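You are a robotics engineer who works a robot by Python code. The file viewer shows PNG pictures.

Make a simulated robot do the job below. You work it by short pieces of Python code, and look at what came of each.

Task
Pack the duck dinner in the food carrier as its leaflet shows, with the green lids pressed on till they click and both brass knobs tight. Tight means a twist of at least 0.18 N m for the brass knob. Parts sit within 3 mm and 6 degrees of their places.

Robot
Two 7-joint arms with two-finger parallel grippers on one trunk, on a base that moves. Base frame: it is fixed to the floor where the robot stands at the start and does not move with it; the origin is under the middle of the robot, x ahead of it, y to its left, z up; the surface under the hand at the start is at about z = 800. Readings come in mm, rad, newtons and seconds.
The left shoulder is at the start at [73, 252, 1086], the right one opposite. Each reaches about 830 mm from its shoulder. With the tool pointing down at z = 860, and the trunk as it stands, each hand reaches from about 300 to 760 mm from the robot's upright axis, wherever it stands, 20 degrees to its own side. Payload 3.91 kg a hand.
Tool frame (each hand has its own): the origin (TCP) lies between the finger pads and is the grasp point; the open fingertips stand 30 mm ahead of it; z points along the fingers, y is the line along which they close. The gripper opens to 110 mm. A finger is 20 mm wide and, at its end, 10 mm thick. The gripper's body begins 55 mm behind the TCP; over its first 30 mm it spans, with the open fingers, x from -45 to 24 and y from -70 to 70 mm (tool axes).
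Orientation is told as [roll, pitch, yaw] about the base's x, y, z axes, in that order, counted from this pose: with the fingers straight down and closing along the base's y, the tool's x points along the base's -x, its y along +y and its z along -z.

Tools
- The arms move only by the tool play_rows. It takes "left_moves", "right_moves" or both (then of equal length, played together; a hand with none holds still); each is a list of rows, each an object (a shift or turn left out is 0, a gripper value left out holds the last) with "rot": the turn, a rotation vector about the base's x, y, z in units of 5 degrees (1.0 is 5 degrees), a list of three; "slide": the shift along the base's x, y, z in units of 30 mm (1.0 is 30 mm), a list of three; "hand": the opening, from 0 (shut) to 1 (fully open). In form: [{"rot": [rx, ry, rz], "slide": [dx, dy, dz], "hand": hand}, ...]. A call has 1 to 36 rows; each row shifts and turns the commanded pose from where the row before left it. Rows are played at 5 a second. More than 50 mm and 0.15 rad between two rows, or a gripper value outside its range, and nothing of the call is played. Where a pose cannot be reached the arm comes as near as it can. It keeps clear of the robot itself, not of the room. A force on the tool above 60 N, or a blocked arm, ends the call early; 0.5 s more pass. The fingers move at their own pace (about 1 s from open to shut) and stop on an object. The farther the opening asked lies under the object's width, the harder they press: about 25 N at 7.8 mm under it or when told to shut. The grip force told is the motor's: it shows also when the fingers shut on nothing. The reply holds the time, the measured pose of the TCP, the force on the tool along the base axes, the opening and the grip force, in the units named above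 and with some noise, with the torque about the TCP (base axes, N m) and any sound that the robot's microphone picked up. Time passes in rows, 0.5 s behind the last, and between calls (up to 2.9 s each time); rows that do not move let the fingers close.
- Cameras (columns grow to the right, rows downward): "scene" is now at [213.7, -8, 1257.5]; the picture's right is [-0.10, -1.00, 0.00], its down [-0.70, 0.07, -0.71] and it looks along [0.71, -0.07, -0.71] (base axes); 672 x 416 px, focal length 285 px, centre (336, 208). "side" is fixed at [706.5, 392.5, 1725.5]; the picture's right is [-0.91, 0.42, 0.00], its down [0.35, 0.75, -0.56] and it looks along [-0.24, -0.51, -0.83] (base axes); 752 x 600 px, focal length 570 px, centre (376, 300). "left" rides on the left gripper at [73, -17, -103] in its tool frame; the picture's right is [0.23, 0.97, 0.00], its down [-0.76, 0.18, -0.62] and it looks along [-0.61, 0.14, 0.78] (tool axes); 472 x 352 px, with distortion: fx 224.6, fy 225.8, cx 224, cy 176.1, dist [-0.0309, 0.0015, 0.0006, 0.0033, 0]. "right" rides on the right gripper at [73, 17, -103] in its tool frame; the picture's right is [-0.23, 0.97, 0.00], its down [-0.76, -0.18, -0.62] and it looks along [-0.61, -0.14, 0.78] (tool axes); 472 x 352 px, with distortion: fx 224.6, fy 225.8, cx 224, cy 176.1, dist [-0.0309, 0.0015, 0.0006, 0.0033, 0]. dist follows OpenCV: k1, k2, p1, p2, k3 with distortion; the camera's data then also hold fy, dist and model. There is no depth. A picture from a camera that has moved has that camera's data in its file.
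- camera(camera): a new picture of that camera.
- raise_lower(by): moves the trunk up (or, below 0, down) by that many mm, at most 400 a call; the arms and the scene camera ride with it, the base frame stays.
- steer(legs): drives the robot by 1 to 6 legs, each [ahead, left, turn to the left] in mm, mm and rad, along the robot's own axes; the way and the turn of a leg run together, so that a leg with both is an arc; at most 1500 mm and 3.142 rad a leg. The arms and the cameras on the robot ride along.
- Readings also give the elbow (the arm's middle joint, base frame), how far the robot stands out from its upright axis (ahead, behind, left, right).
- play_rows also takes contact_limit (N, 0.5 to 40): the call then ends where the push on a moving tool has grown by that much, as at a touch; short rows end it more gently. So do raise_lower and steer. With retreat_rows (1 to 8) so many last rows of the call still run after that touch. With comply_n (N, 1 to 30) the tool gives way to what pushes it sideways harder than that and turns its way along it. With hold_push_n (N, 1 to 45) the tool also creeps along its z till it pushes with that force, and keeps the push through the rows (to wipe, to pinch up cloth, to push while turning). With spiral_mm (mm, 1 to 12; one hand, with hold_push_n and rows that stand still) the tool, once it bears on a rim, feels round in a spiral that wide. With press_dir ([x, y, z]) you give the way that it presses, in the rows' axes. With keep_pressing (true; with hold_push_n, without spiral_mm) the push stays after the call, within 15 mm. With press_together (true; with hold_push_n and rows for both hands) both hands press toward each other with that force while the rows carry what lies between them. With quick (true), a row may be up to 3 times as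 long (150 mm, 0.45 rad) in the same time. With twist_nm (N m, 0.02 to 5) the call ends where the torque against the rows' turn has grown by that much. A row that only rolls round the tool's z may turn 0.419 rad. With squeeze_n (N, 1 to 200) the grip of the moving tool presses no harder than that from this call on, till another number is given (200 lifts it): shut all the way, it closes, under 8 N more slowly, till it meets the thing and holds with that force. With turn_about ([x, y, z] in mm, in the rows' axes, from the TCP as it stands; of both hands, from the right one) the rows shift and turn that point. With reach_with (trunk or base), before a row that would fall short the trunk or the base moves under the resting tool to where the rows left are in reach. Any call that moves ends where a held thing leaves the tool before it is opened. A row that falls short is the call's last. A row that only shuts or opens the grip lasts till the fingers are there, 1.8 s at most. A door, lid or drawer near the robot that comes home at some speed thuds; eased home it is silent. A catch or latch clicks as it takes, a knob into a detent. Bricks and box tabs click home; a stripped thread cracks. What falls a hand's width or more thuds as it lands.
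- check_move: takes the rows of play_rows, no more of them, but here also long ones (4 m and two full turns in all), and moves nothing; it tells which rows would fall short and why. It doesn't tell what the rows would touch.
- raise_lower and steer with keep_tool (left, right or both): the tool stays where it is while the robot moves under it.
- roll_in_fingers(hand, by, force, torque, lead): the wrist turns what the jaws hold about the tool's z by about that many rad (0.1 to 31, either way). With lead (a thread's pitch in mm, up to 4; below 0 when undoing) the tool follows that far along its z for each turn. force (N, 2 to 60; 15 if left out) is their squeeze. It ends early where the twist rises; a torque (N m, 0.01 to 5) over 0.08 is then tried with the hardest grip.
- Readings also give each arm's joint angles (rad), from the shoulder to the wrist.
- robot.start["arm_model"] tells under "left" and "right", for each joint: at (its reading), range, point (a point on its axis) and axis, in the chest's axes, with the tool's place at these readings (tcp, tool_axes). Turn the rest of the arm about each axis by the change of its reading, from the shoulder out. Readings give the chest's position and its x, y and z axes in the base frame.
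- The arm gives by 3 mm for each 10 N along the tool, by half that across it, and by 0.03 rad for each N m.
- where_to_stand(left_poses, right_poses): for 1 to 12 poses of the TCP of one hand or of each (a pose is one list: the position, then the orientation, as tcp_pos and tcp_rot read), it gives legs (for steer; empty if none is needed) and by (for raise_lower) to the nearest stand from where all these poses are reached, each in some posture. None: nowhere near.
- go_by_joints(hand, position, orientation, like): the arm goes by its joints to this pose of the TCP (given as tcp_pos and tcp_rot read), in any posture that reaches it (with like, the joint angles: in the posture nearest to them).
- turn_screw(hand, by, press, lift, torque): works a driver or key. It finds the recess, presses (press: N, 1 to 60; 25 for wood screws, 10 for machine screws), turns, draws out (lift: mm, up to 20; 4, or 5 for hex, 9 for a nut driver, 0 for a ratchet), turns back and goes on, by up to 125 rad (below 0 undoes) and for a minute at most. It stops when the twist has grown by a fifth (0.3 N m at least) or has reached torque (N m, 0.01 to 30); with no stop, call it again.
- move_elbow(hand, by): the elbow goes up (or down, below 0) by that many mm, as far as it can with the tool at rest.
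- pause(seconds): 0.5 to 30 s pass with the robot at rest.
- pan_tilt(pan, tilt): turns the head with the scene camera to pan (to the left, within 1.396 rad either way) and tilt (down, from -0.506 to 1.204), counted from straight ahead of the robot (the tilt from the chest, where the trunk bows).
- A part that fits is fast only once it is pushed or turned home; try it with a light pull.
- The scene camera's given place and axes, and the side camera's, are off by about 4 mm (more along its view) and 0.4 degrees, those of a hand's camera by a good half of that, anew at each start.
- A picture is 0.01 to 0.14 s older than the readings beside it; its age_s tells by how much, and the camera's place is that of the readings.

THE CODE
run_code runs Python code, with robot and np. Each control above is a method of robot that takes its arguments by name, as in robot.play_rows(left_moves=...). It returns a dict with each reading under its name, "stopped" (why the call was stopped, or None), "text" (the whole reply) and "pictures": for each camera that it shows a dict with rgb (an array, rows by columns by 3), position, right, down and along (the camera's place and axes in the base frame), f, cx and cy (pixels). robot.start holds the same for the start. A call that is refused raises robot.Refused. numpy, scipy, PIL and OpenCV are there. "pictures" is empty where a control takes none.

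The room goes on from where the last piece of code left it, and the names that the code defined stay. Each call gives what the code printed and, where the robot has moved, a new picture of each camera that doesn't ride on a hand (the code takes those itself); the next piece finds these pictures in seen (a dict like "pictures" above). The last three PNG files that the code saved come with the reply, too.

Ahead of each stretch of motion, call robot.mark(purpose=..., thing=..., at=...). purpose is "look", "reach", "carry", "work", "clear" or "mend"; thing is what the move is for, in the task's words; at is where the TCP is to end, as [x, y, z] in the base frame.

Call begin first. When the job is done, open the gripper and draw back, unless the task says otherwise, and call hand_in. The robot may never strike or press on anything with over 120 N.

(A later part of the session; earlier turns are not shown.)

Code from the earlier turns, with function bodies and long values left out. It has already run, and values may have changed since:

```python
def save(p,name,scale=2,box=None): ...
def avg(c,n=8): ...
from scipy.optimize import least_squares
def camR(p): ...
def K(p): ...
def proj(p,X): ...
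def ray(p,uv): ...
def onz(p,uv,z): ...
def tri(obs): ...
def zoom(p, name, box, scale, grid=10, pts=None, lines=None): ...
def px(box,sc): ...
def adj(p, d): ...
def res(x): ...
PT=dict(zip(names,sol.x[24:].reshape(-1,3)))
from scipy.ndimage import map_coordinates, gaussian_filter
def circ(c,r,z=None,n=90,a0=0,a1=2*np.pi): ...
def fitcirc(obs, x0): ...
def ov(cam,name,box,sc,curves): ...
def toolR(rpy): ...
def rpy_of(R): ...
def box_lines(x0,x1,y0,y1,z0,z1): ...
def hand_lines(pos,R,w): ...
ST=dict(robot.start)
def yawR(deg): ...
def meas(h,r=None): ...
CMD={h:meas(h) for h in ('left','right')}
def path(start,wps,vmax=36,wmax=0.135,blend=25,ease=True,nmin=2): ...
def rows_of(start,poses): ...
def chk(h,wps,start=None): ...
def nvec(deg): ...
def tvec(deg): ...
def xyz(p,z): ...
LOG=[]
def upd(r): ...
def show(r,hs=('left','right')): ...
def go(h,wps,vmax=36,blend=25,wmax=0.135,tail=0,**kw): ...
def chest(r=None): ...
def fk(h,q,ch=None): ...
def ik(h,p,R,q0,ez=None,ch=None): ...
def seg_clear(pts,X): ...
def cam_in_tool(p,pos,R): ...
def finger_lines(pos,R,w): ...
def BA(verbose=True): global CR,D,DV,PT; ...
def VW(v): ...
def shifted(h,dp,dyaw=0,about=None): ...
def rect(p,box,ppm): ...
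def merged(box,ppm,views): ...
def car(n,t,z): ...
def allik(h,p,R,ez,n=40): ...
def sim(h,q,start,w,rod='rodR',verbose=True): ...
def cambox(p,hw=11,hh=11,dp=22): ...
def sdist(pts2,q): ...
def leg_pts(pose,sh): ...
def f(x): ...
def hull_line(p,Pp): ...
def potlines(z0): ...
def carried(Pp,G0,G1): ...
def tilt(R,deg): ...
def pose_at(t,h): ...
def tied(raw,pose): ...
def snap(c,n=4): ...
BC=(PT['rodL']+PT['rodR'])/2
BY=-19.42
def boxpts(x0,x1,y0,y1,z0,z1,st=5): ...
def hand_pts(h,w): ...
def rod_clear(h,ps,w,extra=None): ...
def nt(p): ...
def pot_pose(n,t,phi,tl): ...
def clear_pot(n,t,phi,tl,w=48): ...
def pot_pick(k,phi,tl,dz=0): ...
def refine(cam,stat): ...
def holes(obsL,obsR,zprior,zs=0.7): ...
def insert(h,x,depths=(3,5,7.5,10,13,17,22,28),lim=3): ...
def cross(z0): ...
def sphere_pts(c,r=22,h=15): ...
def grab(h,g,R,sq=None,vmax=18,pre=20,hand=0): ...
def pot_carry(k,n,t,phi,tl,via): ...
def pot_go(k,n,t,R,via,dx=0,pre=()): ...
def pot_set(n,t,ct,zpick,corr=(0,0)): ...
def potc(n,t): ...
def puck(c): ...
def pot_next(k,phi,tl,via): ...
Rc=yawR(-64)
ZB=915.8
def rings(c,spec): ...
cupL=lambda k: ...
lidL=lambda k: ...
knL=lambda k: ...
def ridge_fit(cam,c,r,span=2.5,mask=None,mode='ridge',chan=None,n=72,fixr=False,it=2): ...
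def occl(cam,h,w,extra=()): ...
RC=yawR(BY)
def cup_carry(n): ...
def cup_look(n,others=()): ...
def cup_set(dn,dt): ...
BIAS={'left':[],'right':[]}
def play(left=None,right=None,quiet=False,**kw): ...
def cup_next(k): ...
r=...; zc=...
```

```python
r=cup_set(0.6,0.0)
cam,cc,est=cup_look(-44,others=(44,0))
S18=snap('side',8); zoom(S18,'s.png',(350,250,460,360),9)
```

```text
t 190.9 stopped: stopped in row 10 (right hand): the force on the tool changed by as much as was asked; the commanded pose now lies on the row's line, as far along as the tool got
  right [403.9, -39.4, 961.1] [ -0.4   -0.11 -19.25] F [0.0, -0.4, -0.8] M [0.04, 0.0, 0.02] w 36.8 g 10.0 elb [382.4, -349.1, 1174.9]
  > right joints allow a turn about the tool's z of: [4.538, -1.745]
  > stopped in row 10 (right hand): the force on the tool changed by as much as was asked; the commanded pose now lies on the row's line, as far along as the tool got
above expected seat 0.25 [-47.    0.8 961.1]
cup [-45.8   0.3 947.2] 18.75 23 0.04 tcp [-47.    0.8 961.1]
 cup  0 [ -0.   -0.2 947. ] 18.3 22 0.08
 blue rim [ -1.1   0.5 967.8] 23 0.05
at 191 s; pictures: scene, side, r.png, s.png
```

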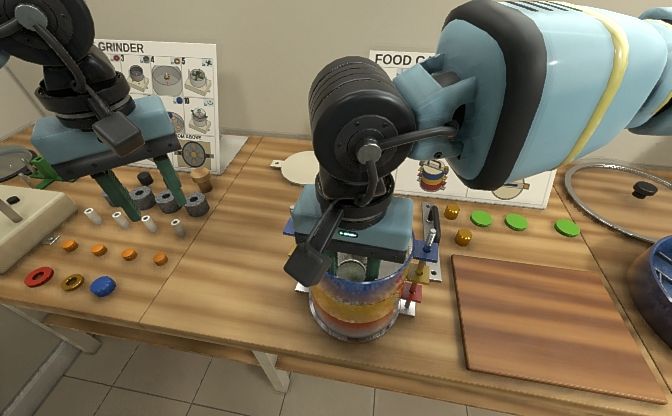

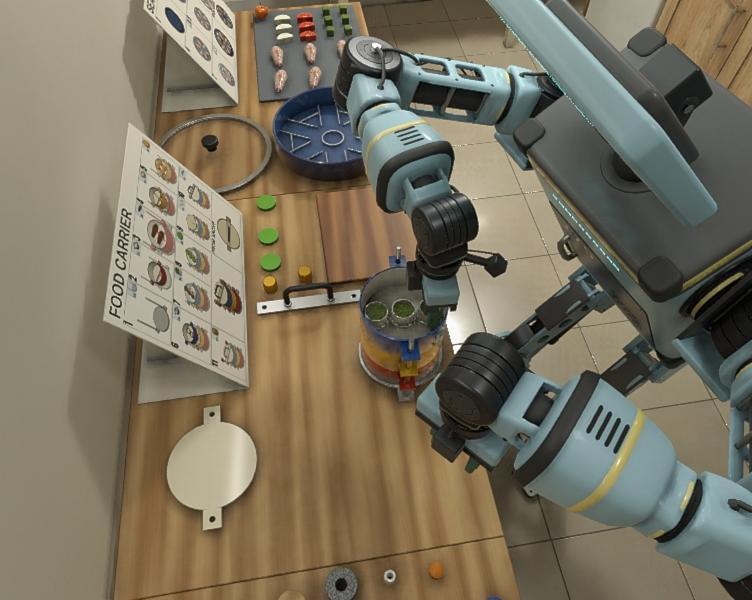

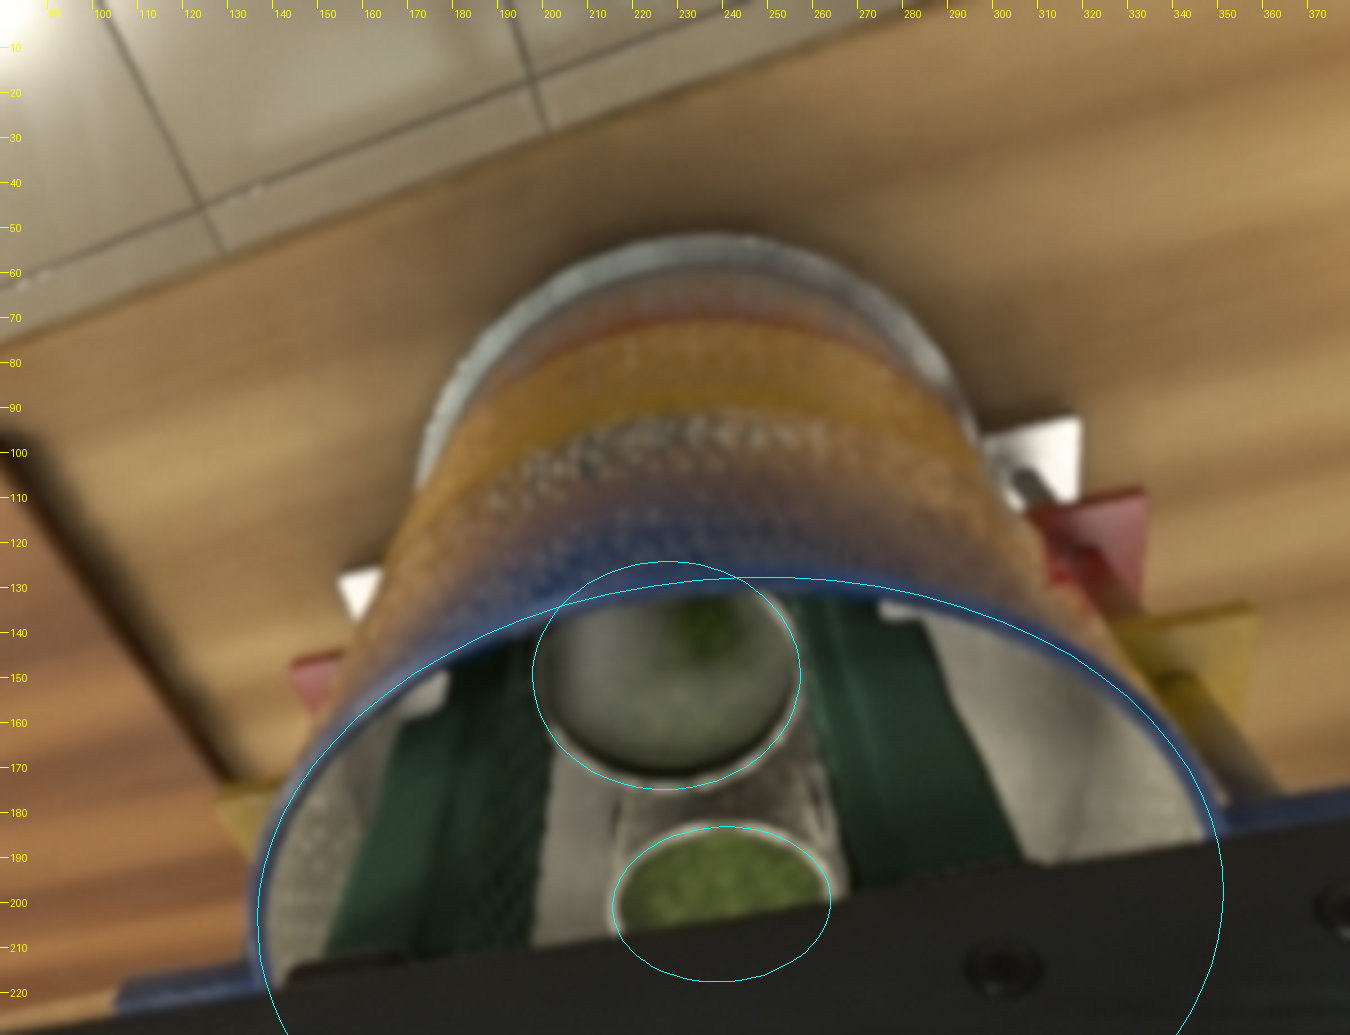

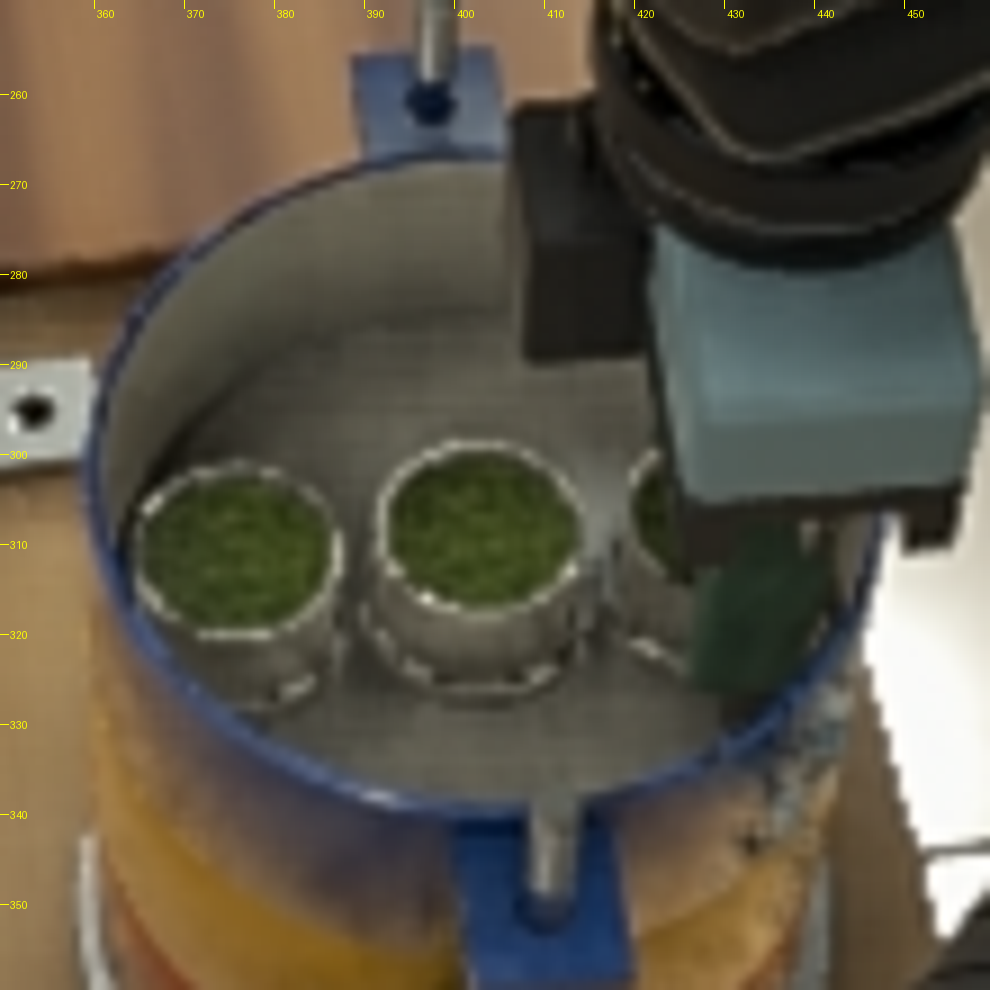

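```python
p,R=CMD['right']; hl=xyz(PT['lid1'],868)
wp=[(xyz(p,1040),R,None),(car(45,-40,1045),R,54),(car(110,-150,1020),yawR(-40),54),(xyz(hl,930),Rc,54),(hl,Rc,54)]
pc=path((p,R),wp,blend=40,vmax=33); c=rod_clear('right',pc,54); print(len(pc),c); assert c[0]>7
robot.mark(purpose='clear',thing='sauce cup',at=xyz(p,1040).tolist())
play(right=[(p,R,43.5),(p,R,43.5),(p,R,43.5)],quiet=True)
robot.mark(purpose='reach',thing='green lid',at=xyz(hl,832).tolist())
r=play(right=pc+[pc[-1]])
C19=snap('scene',10); S19=snap('side',10); R10=snap('right',6)
L_=[]
for cam,nm in ((C19,'scene'),(S19,'side')):
    f=ridge_fit(cam,xyz(BC,ZB+52),70.5,span=4,chan=[-1,-0.3,1.3],n=120,fixr=True); print(nm,'rim',nt(f['c']),f['n'])
    for a in (44.4,0,-44.4):
        f=ridge_fit(cam,car(a,0,947),18.5,span=3.5,fixr=True); print('  cup',a,nt(f['c']),round(f['r'],2),f['n'],round(f['sd'],2))
L_=[circ(car(a,0,947),18.5) for a in (44.4,0,-44.4)]
ov(C19,'c.png',(295,185,425,295),9,L_); ov(S19,'s.png',(350,250,460,360),9,L_)
GREEN=[-0.7,1,-0.3]
f=ridge_fit(R10,xyz(PT['lid1'],808),21,mode='fall',chan=GREEN,mask=occl(R10,'right',54)); print(f['c'],f['r'],f['n'],f['sd'],np.array(BIAS['right'][-4:]))
ov(R10,'r.png',(130,40,330,220),6,[circ(f['c'],f['r']),circ(f['c'],f['r'],800)])
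```

```text
19 (np.float64(24.2), 'rodR', array([ 442.,  -75., 1043.]), array([ 10., -37.,  30.]))
t 196.1 stopped: None
  right [596.2, -352.3, 867.4] [ -0.11   0.23 -63.54] F [-0.4, 0.7, -0.7] M [-0.01, -0.01, 0.03] w 53.7 g 0.0 elb [320.3, -477.5, 1099.5]
  > right joints allow a turn about the tool's z of: [4.538, -1.396]
scene rim [ -2.1  -0.1 967.8] 104
  cup 44.4 [ 44.2   0.8 947. ] 18.34 72 0.12
  cup 0 [ -0.3  -0.1 947. ] 18.49 72 0.11
  cup -44.4 [-45.7   0.5 947. ] 18.5 50 0.12
side rim [ -0.6   1.3 967.8] 105
  cup 44.4 [ 43.8   0.9 947. ] 18.34 72 0.12
  cup 0 [ -0.6  -0.4 947. ] 18.5 72 0.19
  cup -44.4 [-46.    0.3 947. ] 18.42 72 0.1
[ 597.28 -352.09  808.  ] 21.206856856181616 72 0.0928799373132847 [[-1.47 -0.57 -1.8 ]
 [-2.23  0.05 -0.95]
 [-2.8   1.85  0.  ]
 [-1.29 -0.47 -0.6 ]]
at 196 s; pictures: scene, side, c.png, s.png, r.png
```

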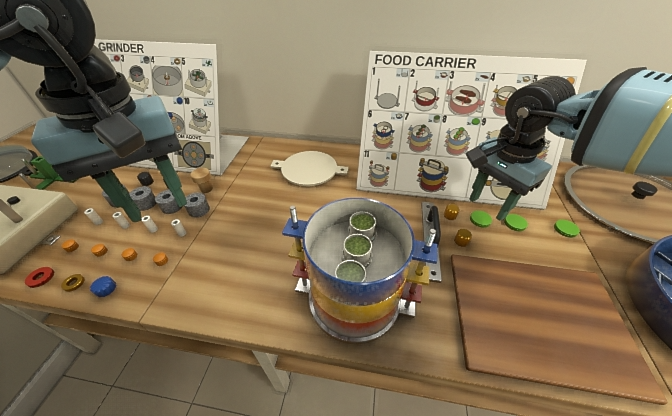

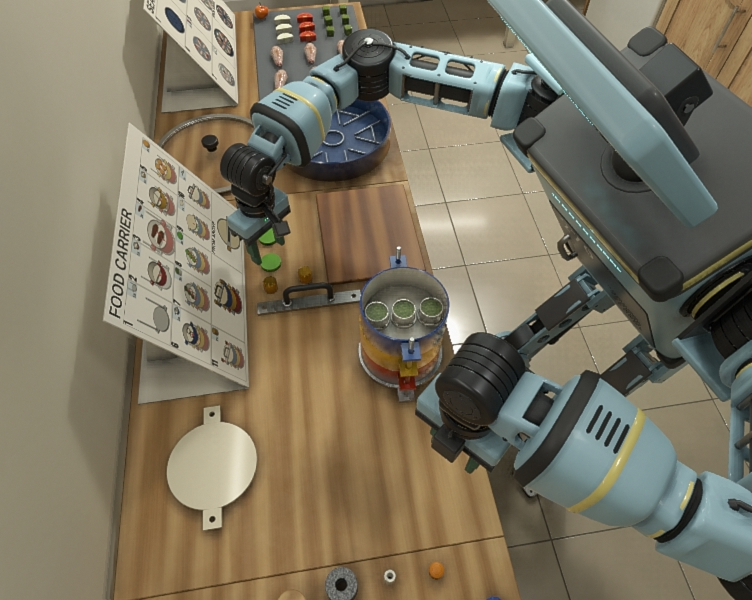

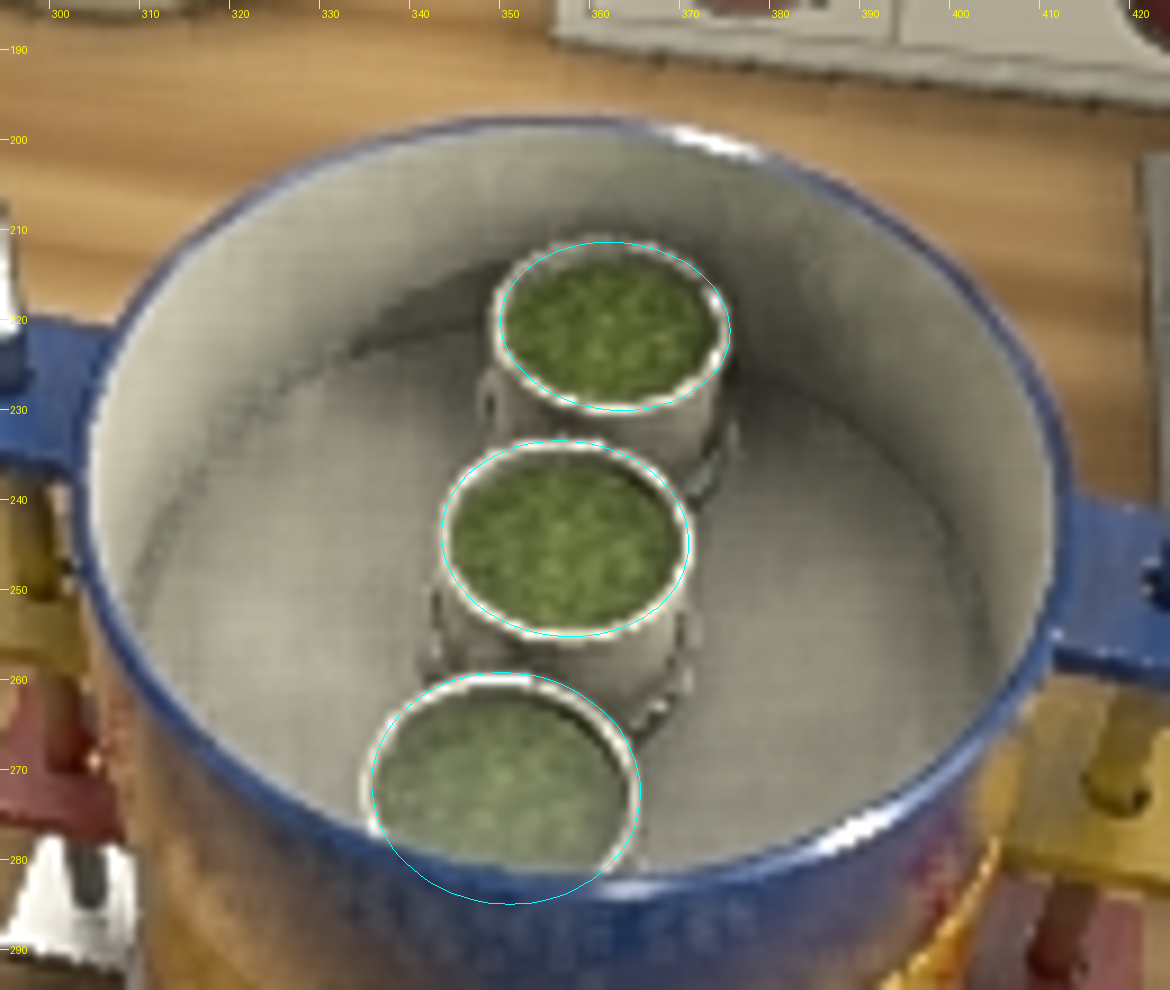

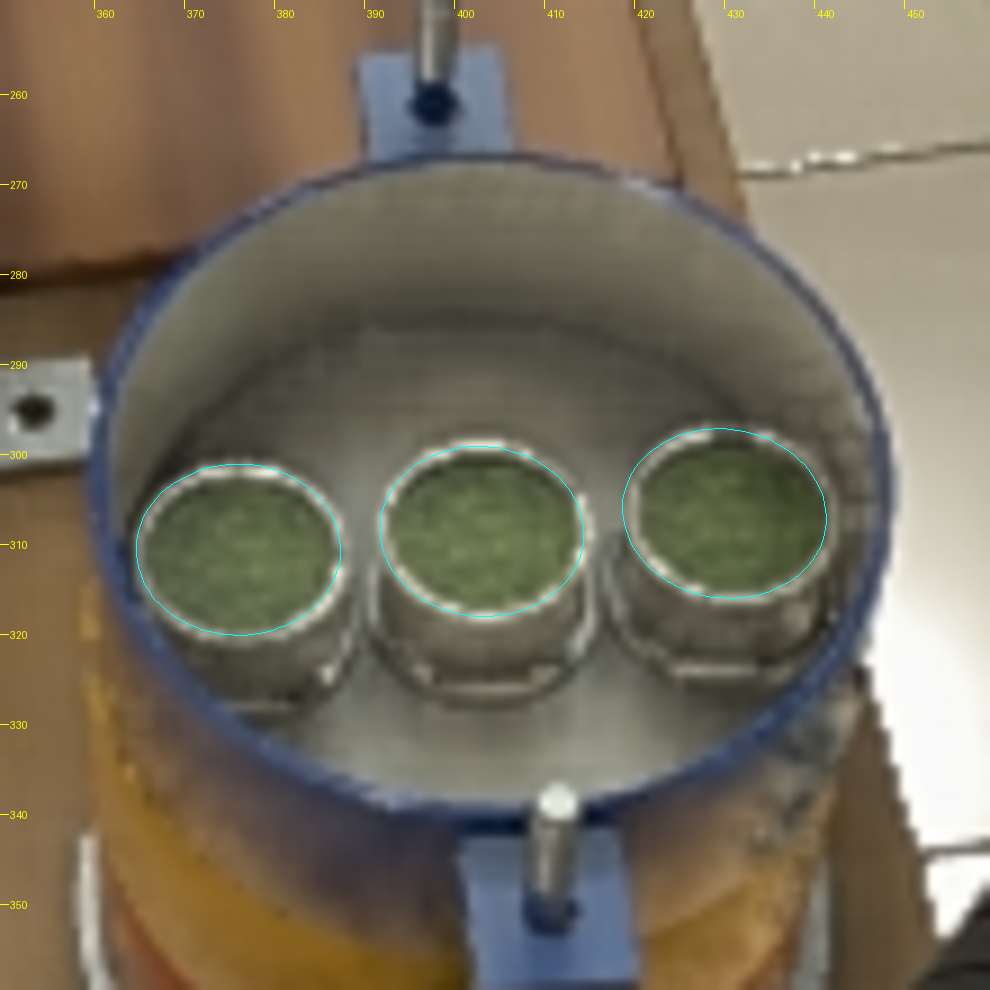

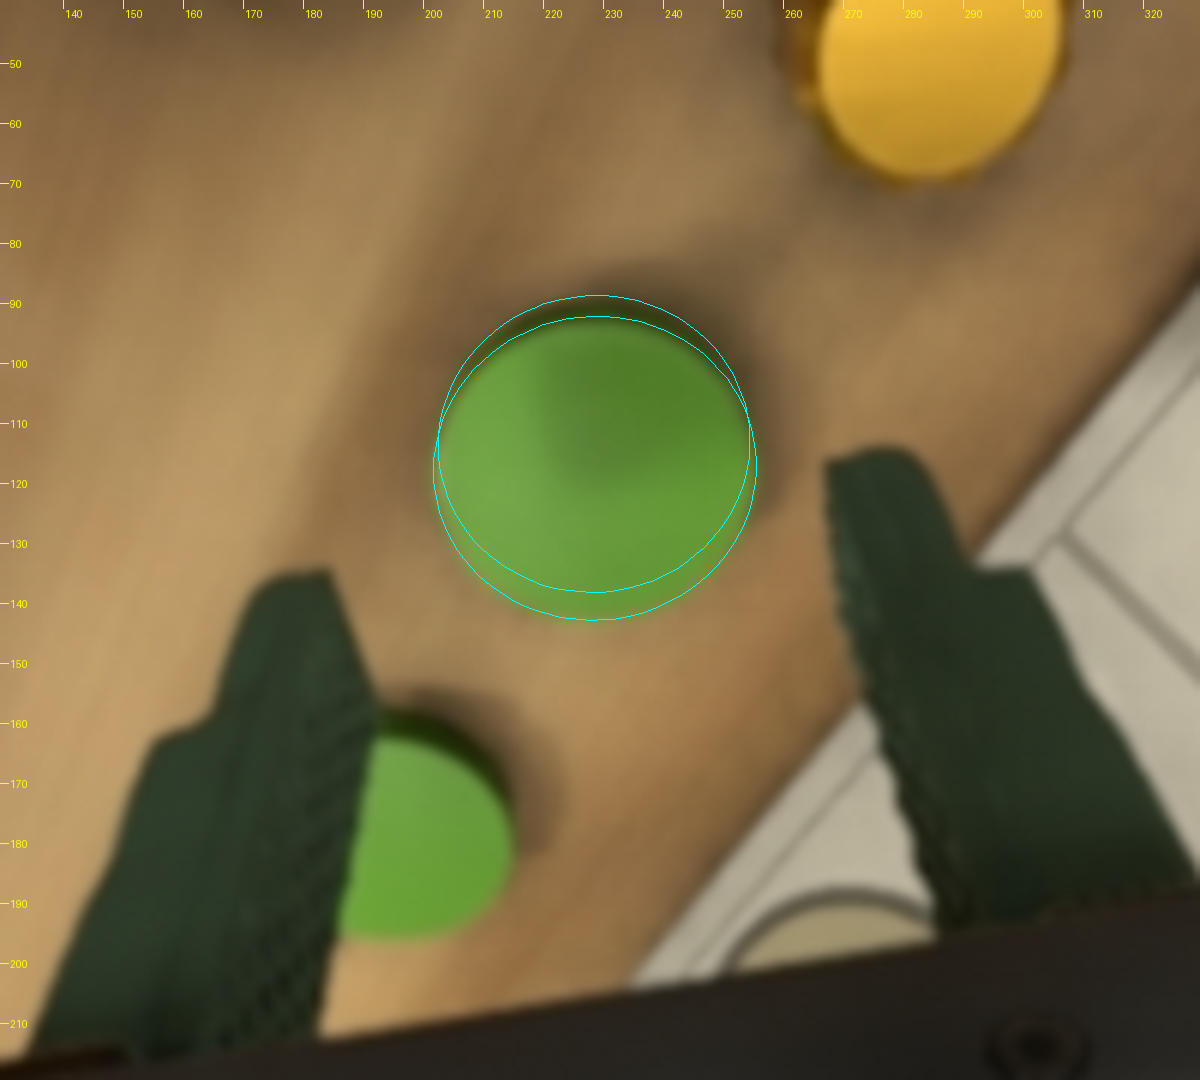

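```python
CUP={44:(44.0,0.85),0:(-0.45,-0.25),-44:(-45.8,0.4)}
def lid_grab(c):
    p,R=CMD['right']; m=meas('right')[0]; q=p+xyz(c-m,0)
    robot.mark(purpose='reach',thing='green lid',at=xyz(q,831.8).tolist())
    r=play(right=[(xyz(q,z),R,None) for z in (862,852,843,837,834,832.3,831.8,831.8)]+[(xyz(q,831.8),R,0)]*2,squeeze_n=22)
    return r
def lid_carry(a,hover=13):
    p=CMD['right'][0]; n,t=CUP[a]; tg=car(n,t,831.8+147+hover)
    if a==44: wp=[(xyz(p,915),Rc,None),(car(100,-120,1025),yawR(-35),None),(xyz(tg,1028),RC,None),(tg,RC,None)]
    else: wp=[(xyz(p,915),Rc,None),(car(95,-110,1025),yawR(-35),None),(car(55,-10,1028),RC,None),(xyz(tg,1026),RC,None),(tg,RC,None)]
    pc=path(CMD['right'],wp,blend=30,vmax=33); c=rod_clear('right',pc,42,boxpts(-21,21,-21,21,23,32,7)); print(len(pc),c); assert c[0]>7
    low=min(q[0][2]-32 for q in pc if 55<np.hypot(*(q[0][:2]-BC[:2]))<98); assert low>975,low
    robot.mark(purpose='carry',thing='green lid',at=(tg-[0,0,hover]).tolist())
    return play(right=pc+[pc[-1]])
def lid_look(a):
    cam=snap('right',6); m=meas('right'); w=ST['right_width']; zt=m[0][2]-(831.8-808)
    cc=ridge_fit(cam,xyz(m[0],zt),21.1,mode='fall',chan=GREEN,mask=occl(cam,'right',w-2))
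    P_=np.vstack([circ(cc['c'],21.8,zt+.5),circ(cc['c'],21.8,zt-8.5)]); mk=occl(cam,'right',w,[P_]); L=[circ(cc['c'],cc['r'])]
    print('lid',nt(cc['c']),round(cc['r'],2),cc['n'],round(cc['sd'],2),'tcp',nt(m[0]),'cmd',nt(CMD['right'][0]))
    for b in (44,0,-44):
        f=ridge_fit(cam,car(*CUP[b],947)+xyz(m[0]-CMD['right'][0],0)*0.7,18.6,span=2.5,mask=mk,fixr=True)
        if f: print(' cup',b,nt(f['c']),'dev',nt(f['c'])[:2]-CUP[b],round(f['r'],2),f['n'],round(f['sd'],2)); L.append(circ(f['c'],f['r']))
    f=ridge_fit(cam,xyz(BC,ZB+52),70.5,span=4,mask=mk,chan=[-1,-0.3,1.3],n=120,fixr=True)
    if f: print(' blue rim',nt(f['c']),f['n'],round(f['sd'],2)); L.append(circ(f['c'],f['r']))
    zoom(cam,'r.png',(100,0,360,220),5,lines=[proj(cam,l) for l in L]); return cam,cc
r=lid_grab(f['c'])
if 38<r['right_width']<44 and not r['stopped']:
    lid_carry(44); cam,cc=lid_look(44)
```

```text
t 198.5 stopped: None
  right [595.7, -353.7, 832.4] [ -0.11   0.23 -63.54] F [-0.4, 0.1, 0.2] M [-0.01, -0.01, 0.02] w 41.2 g 21.1 elb [318.1, -479.5, 1081.7]
  > left_mean force: [-0.05, -0.11, 0.13]
  > right_mean force: [-0.12, 0.28, -0.14]
  > right joints allow a turn about the tool's z of: [4.538, -1.396]
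16 (np.float64(44.6), 'rodR', array([ 496., -132., 1027.]), array([ 21., -21.,  32.]))
t 202.1 stopped: None
  right [487.1, -69.2, 992.3] [ -0.4    0.11 -18.91] F [0.4, 0.0, -0.2] M [0.02, 0.0, 0.03] w 41.2 g 21.3 elb [376.1, -357.4, 1170.6]
  > right joints allow a turn about the tool's z of: [4.887, -1.396]
lid [ 40.9   0.2 968.5] 22.53 42 0.25 tcp [ 41.4   0.4 992.3] cmd [ 44.    0.9 991.8]
 cup 0 [ -0.7  -1.3 947. ] dev [-0.25 -1.05] 18.6 70 0.09
 cup -44 [-46.5  -0.7 947. ] dev [-0.7 -1.1] 18.6 20 0.01
 blue rim [ -1.7  -0.6 967.8] 60 0.2
at 202 s; pictures: scene, side, r.png
```

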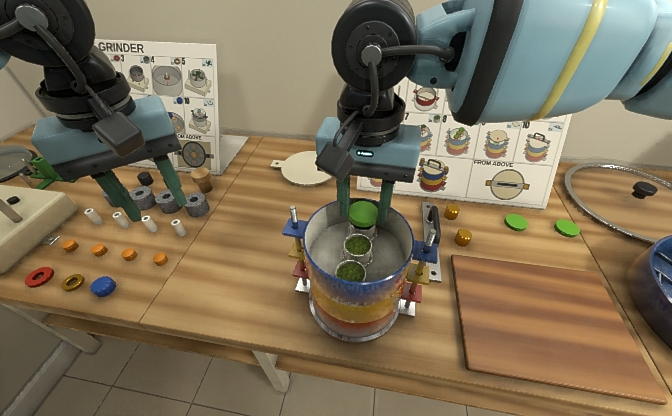

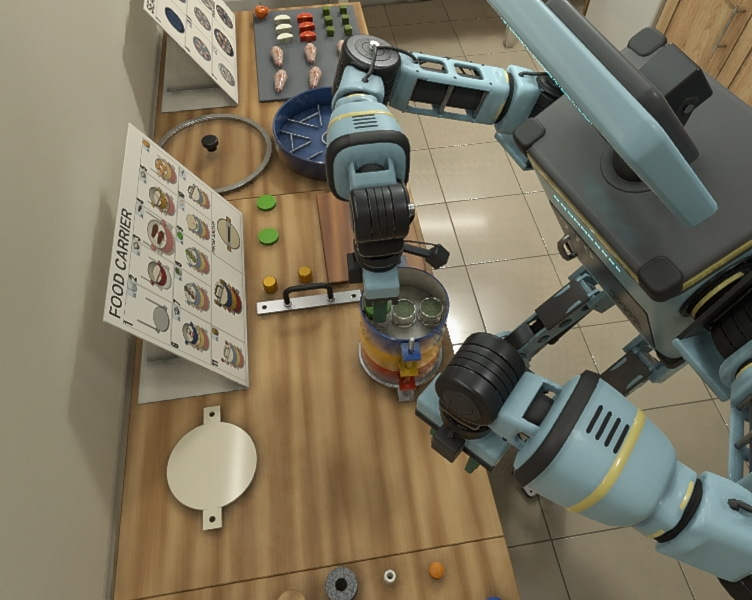

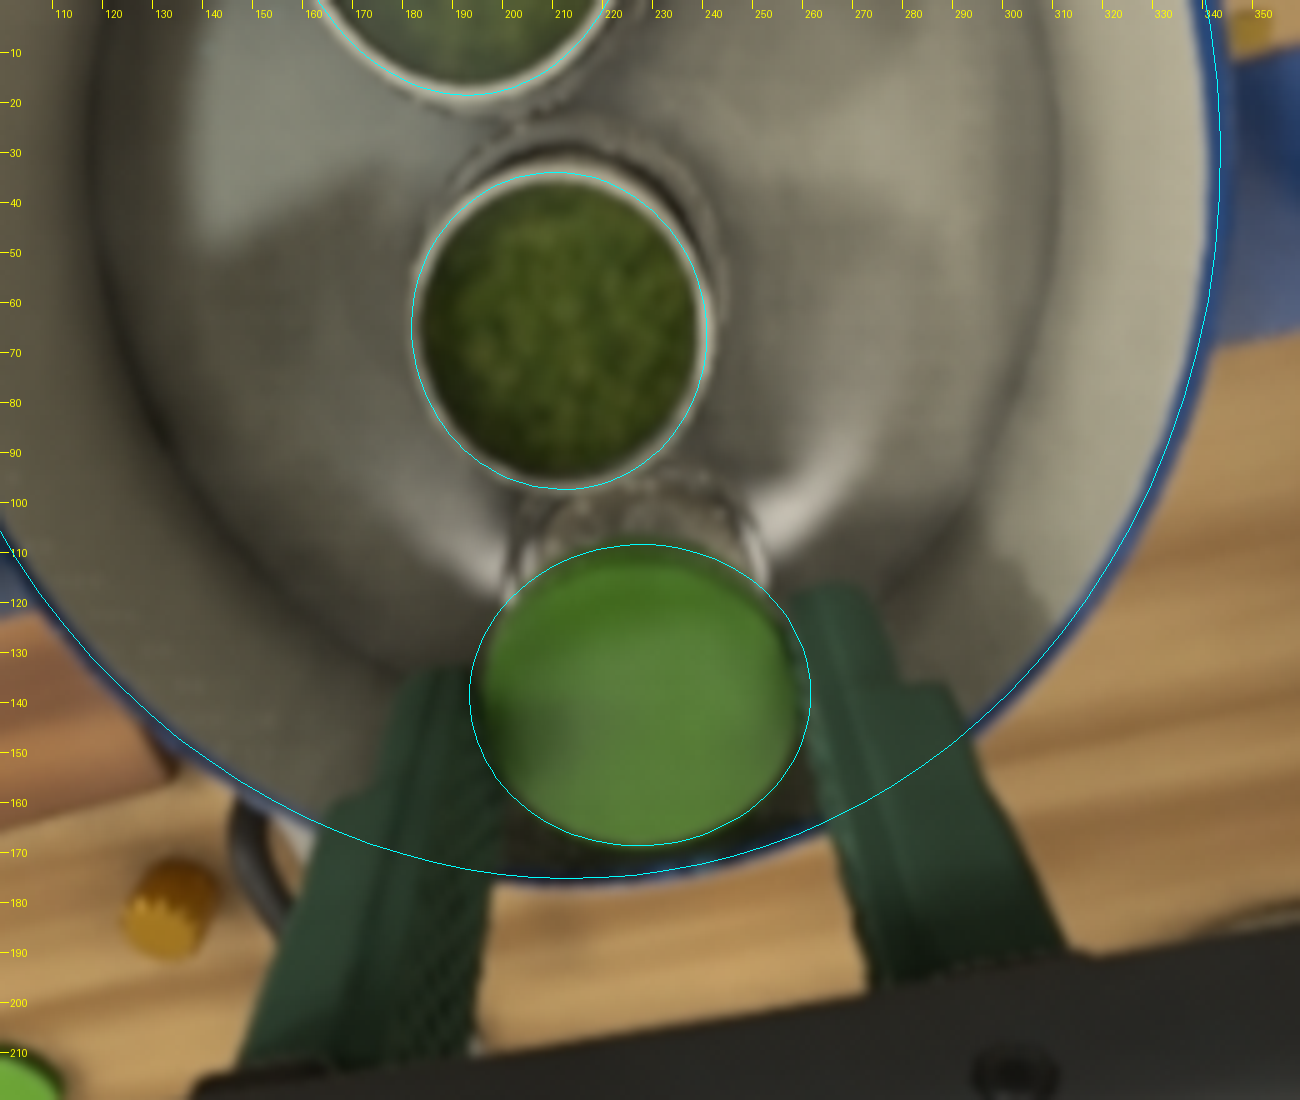

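```python
def arc_pts(cam,c,r,a0,a1,span=3,chan=GREEN,mask=None):
    g=gaussian_filter(cam['rgb'].astype(float)@np.array(chan,float),0.6); rr=np.arange(-span,span+.01,0.1); pts=[]
    for a in np.radians(np.arange(a0,a1+1,4)):
        X=c+np.outer(r+rr,[np.cos(a),np.sin(a),0]); uv=proj(cam,X)
        if mask is not None and not all(mask(u) for u in uv[[0,-1]]): continue
        v=map_coordinates(g,[uv[:,1],uv[:,0]],order=3); lev=(v[:5].mean()+v[-5:].mean())/2; i=np.argmax(v<lev)
        if 2<i<len(v)-3: pts.append(X[i])
    return np.array(pts)
def lid_fit(cam,zt):
    m=meas('right'); c=xyz(m[0],zt); out=[]
    for it in range(2):
        out=[]
        for z,a0,a1 in ((zt,BY-55,BY+55),(zt-8,BY+180-40,BY+180+40)):
            p_=arc_pts(cam,xyz(c,z),21.1,a0,a1,span=2.6)
            s=least_squares(lambda x:np.hypot(p_[:,0]-x[0],p_[:,1]-x[1])-21.1,c[:2],loss='cauchy',f_scale=.3); out.append(xyz(s.x,z))
        c=xyz(out[0],zt)
    print('lid from far top',nt(out[0]),'from near bottom',nt(out[1])); return out
o=lid_fit(cam,meas('right')[0][2]-23.8)
S20=snap('side',8); C20=snap('scene',8)
Ls=[circ(car(42.7,0.9,968.3),21.1),circ(car(42.7,0.9,960.3),21.1),circ(car(*CUP[44],947),18.5)]
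ov(C20,'c.png',(335,190,390,245),16,Ls); ov(cam,'r.png',(180,90,280,190),9,[circ(o[0],21.1),circ(xyz(o[0],o[1][2]),21.1),circ(car(43.7,-0.2,947),18.6)])
```

```text
lid from far top [ 42.4   0.  968.5] from near bottom [ 42.3   0.2 960.5]
at 202 s; pictures: c.png, r.png
```

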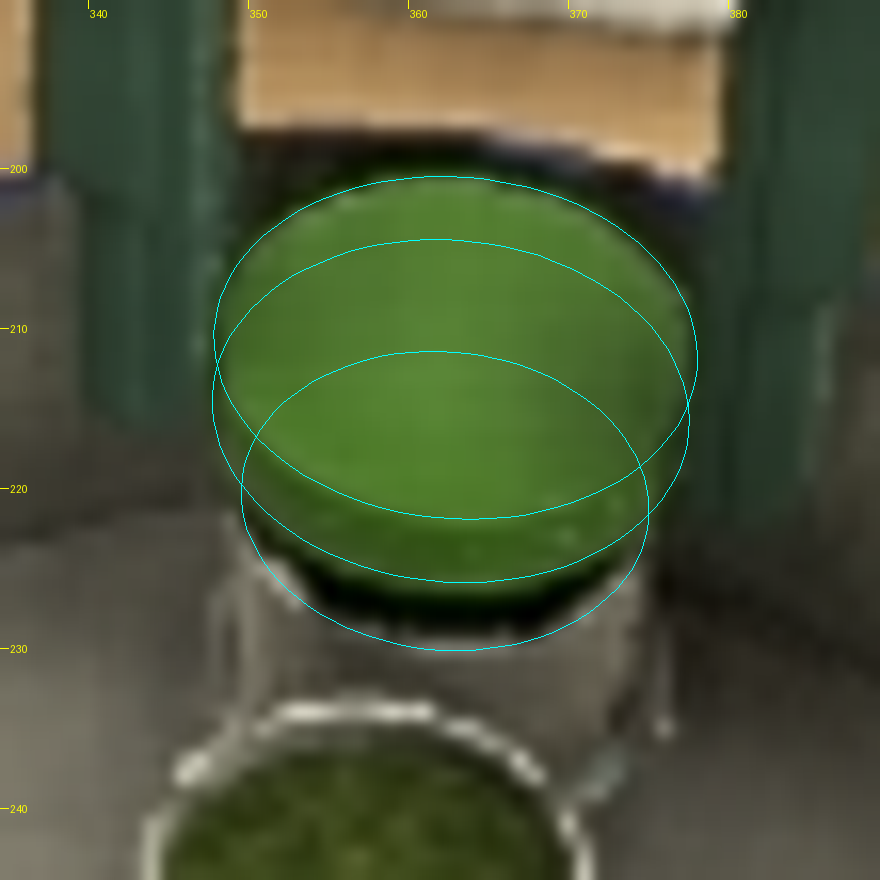

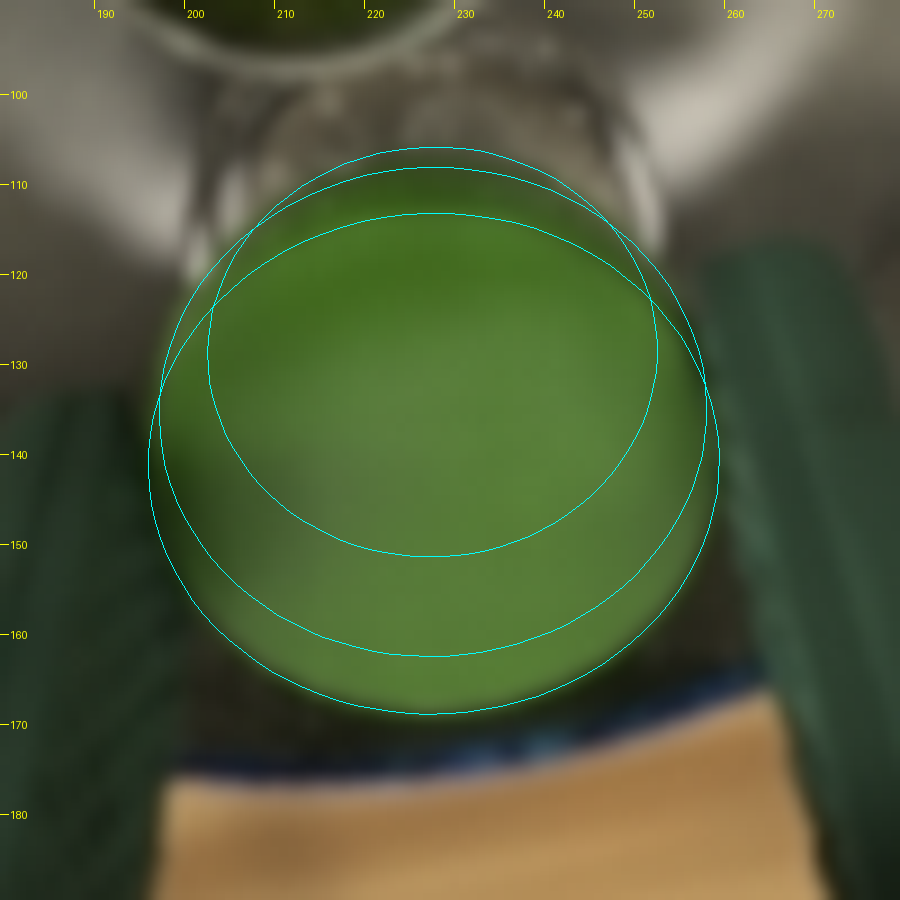

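```python
def lid_touch(dn,dt):
    p,R=CMD['right']; q=p+dn*nvec(BY)+dt*tvec(BY)
    return play(right=[(q-[0,0,d_],R,None) for d_ in (3,6,9,11,12.5,14,15.5,17,18.5,20,21.5,23)],contact_limit=4)
r=lid_touch(1.3,-0.25)
p,R=CMD['right']
robot.mark(purpose='work',thing='green lid',at=xyz(p,973).tolist())
r=play(right=[(p,R,None)]*5,hold_push_n=15)
cam=snap('right',4); C20=snap('scene',6)
zoom(cam,'r.png',(160,70,300,210),7); ov(C20,'c.png',(335,190,390,245),16,[circ(car(*CUP[44],949),21.1),circ(car(*CUP[44],941),21.1)])
```

```text
t 204.9 stopped: stopped in row 12 (right hand): the force on the tool changed by as much as was asked; the commanded pose now lies on the row's line, as far along as the tool got
  right [488.9, -69.1, 974.8] [ -0.34   0.06 -18.96] F [0.0, 0.3, 0.6] M [-0.01, -0.03, 0.03] w 41.2 g 21.2 elb [380.7, -356.4, 1160.9]
  > right joints allow a turn about the tool's z of: [4.887, -1.396]
  > heard: snap
  > stopped in row 12 (right hand): the force on the tool changed by as much as was asked; the commanded pose now lies on the row's line, as far along as the tool got
t 206.1 stopped: None
  right [488.9, -68.9, 974.5] [ -0.29  -0.06 -18.96] F [-0.9, -1.9, 14.1] M [-0.07, 0.04, 0.0] w 41.2 g 21.7 elb [383.3, -356.4, 1162.1]
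  > left_mean force: [0.23, -0.06, -0.32]
  > right_mean force: [0.24, -1.05, 12.68]
  > right joints allow a turn about the tool's z of: [4.887, -1.396]
at 206 s; pictures: scene, side, r.png, c.png
```

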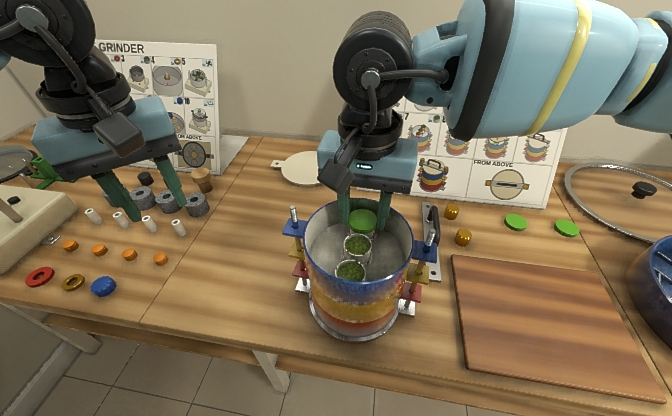

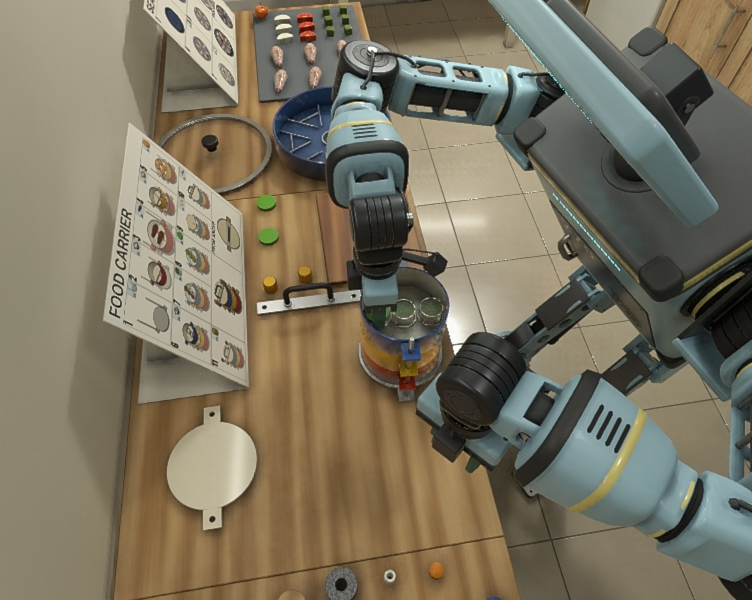

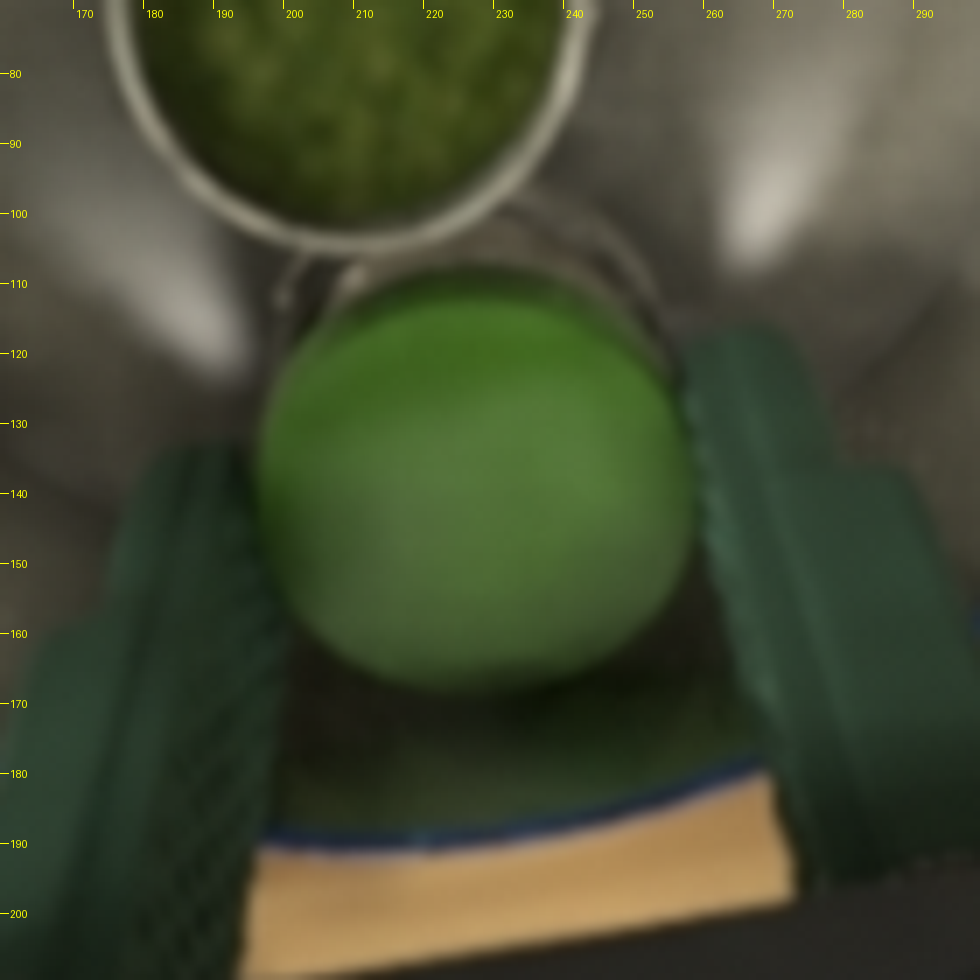

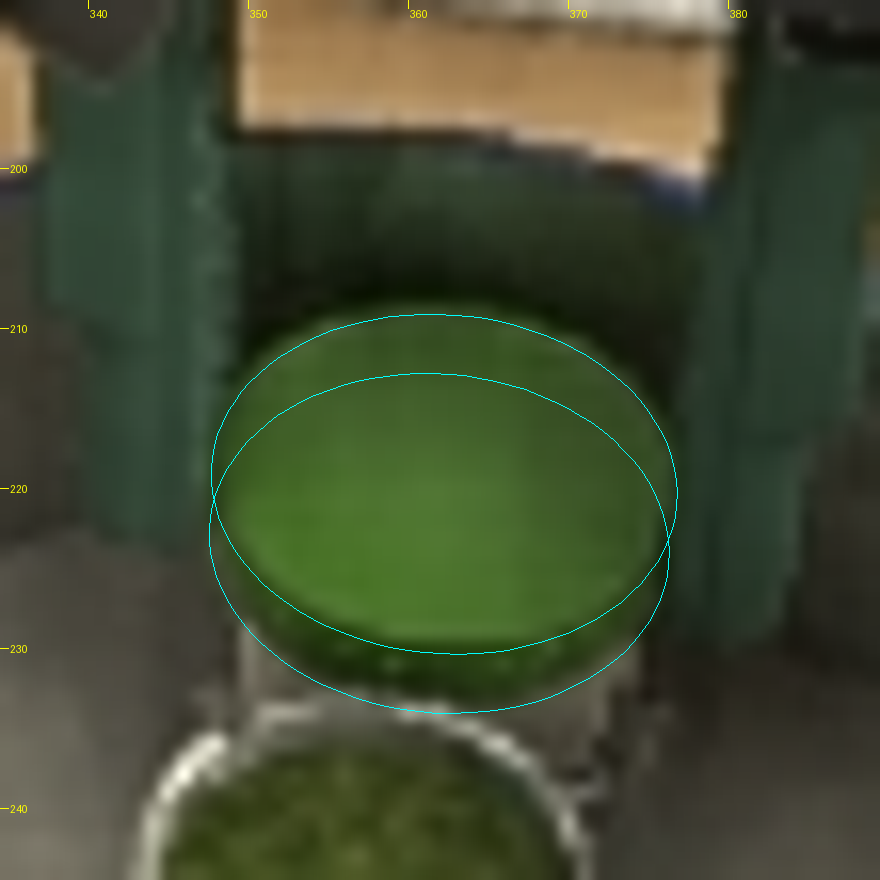

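```python
def lid_next(k):
    p,R=CMD['right']; hl=xyz(PT[k],868)
    robot.mark(purpose='clear',thing='green lid',at=xyz(p,1025).tolist())
    r=play(right=[(p+[0,0,0.5],R,47.5)]*3)
    dz=meas('right')[0][2]-CMD['right'][0][2]
    if abs(dz)>1.5: CMD['right']=(CMD['right'][0]+[0,0,dz],R)
    p=CMD['right'][0]
    wp=[(xyz(p,1025),R,None),(car(60,-15,1028),R,54),(car(110,-130,1015),yawR(-40),54),(xyz(hl,925),Rc,54),(hl,Rc,54)]
    if nt(p)[0]>30: wp.pop(1)
    pc=path((p,R),wp,blend=35,vmax=33); c=rod_clear('right',pc,54); print(len(pc),c); assert c[0]>7
    robot.mark(purpose='reach',thing='green lid',at=xyz(hl,832).tolist())
    r=play(right=pc+[pc[-1]])
    cam=snap('right',6); f=ridge_fit(cam,xyz(PT[k],808),21,span=3.5,mode='fall',chan=GREEN,mask=occl(cam,'right',54)); print(f['c'],f['r'],f['n'],f['sd'],BIAS['right'][-1])
    assert f['n']>50 and abs(f['r']-21.2)<0.6 and abs(BIAS['right'][-1][2])<2.2
    return f
def lid_look2(a):
    cam=snap('right',6); m=meas('right'); w=ST['right_width']; zt=m[0][2]-23.8
    o=lid_fit(cam,zt); P_=np.vstack([circ(o[0],22,zt+.5),circ(o[0],22,zt-8.5)]); mk=occl(cam,'right',w,[P_]); L=[circ(o[0],21.1)]
    print('tcp',nt(m[0]),'cmd',nt(CMD['right'][0]))
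    for b in (0,-44):
        if b>=a+1: continue
        f=ridge_fit(cam,car(*CUP[b],947)+xyz(m[0]-CMD['right'][0],0)*0.7,18.6,span=2.5,mask=mk,fixr=True)
        if f: print(' cup',b,nt(f['c']),'dev',nt(f['c'])[:2]-CUP[b],round(f['r'],2),f['n'],round(f['sd'],2)); L.append(circ(f['c'],f['r']))
    f=ridge_fit(cam,xyz(BC,ZB+52),70.5,span=4,mask=mk,chan=[-1,-0.3,1.3],n=120,fixr=True)
    if f: print(' blue rim',nt(f['c']),f['n'],round(f['sd'],2)); L.append(circ(f['c'],f['r']))
    zoom(cam,'r.png',(100,0,360,220),5,lines=[proj(cam,l) for l in L]); return cam,o
f=lid_next('lid2'); r=lid_grab(f['c'])
if 38<r['right_width']<44 and not r['stopped']:
    lid_carry(0); cam,o=lid_look2(0)
```

```text
t 207.1 stopped: None
  right [488.6, -69.5, 967.4] [ -0.29  -0.06 -18.96] F [-0.5, 0.0, -0.9] M [0.01, 0.03, 0.01] w 47.3 g 0.1 elb [380.9, -357.7, 1162.4]
  > left_mean force: [-0.11, -0.41, 0.0]
  > right_mean force: [-0.07, -0.35, -0.03]
  > right joints allow a turn about the tool's z of: [4.887, -1.396]
18 (np.float64(46.2), 'rodL', array([491., -70., 977.]), array([ 24.,  58., -55.]))
t 211.1 stopped: None
  right [577.3, -420.6, 867.0] [ -0.29   0.06 -63.54] F [-0.1, 0.2, 0.8] M [0.01, -0.03, 0.01] w 54.1 g 0.1 elb [286.0, -507.9, 1092.2]
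  > right joints allow a turn about the tool's z of: [4.538, -1.222]
[ 579.1  -421.61  808.  ] 21.451239289304077 72 0.1873546048883057 [-2.48 -0.81 -1.  ]
t 213.6 stopped: None
  right [578.7, -420.8, 831.2] [ -0.29   0.06 -63.54] F [0.2, -0.5, 0.0] M [0.01, -0.01, -0.02] w 41.6 g 21.9 elb [289.2, -506.8, 1084.1]
  > left_mean force: [0.19, 0.12, 0.13]
  > right_mean force: [0.2, -0.2, -0.16]
  > right joints allow a turn about the tool's z of: [4.538, -1.222]
19 (np.float64(46.8), 'rodR', array([ 450.,  -57., 1019.]), array([  0., -36.,   4.]))
t 217.8 stopped: None
  right [446.0, -56.2, 991.2] [  0.     0.29 -19.19] F [-0.5, -0.4, 0.1] M [0.03, -0.04, -0.03] w 41.2 g 21.5 elb [378.4, -355.2, 1174.5]
  > right joints allow a turn about the tool's z of: [4.712, -1.571]
lid from far top [ -1.5  -1.9 967.4] from near bottom [ -1.2  -1.6 959.4]
tcp [ -1.7  -1.  991.2] cmd [ -0.5  -0.3 991.8]
 cup -44 [-45.9  -0.4 947. ] dev [-0.1 -0.8] 18.6 71 0.09
 blue rim [ -1.   -0.5 967.8] 75 0.12
at 218 s; pictures: scene, side, r.png
```

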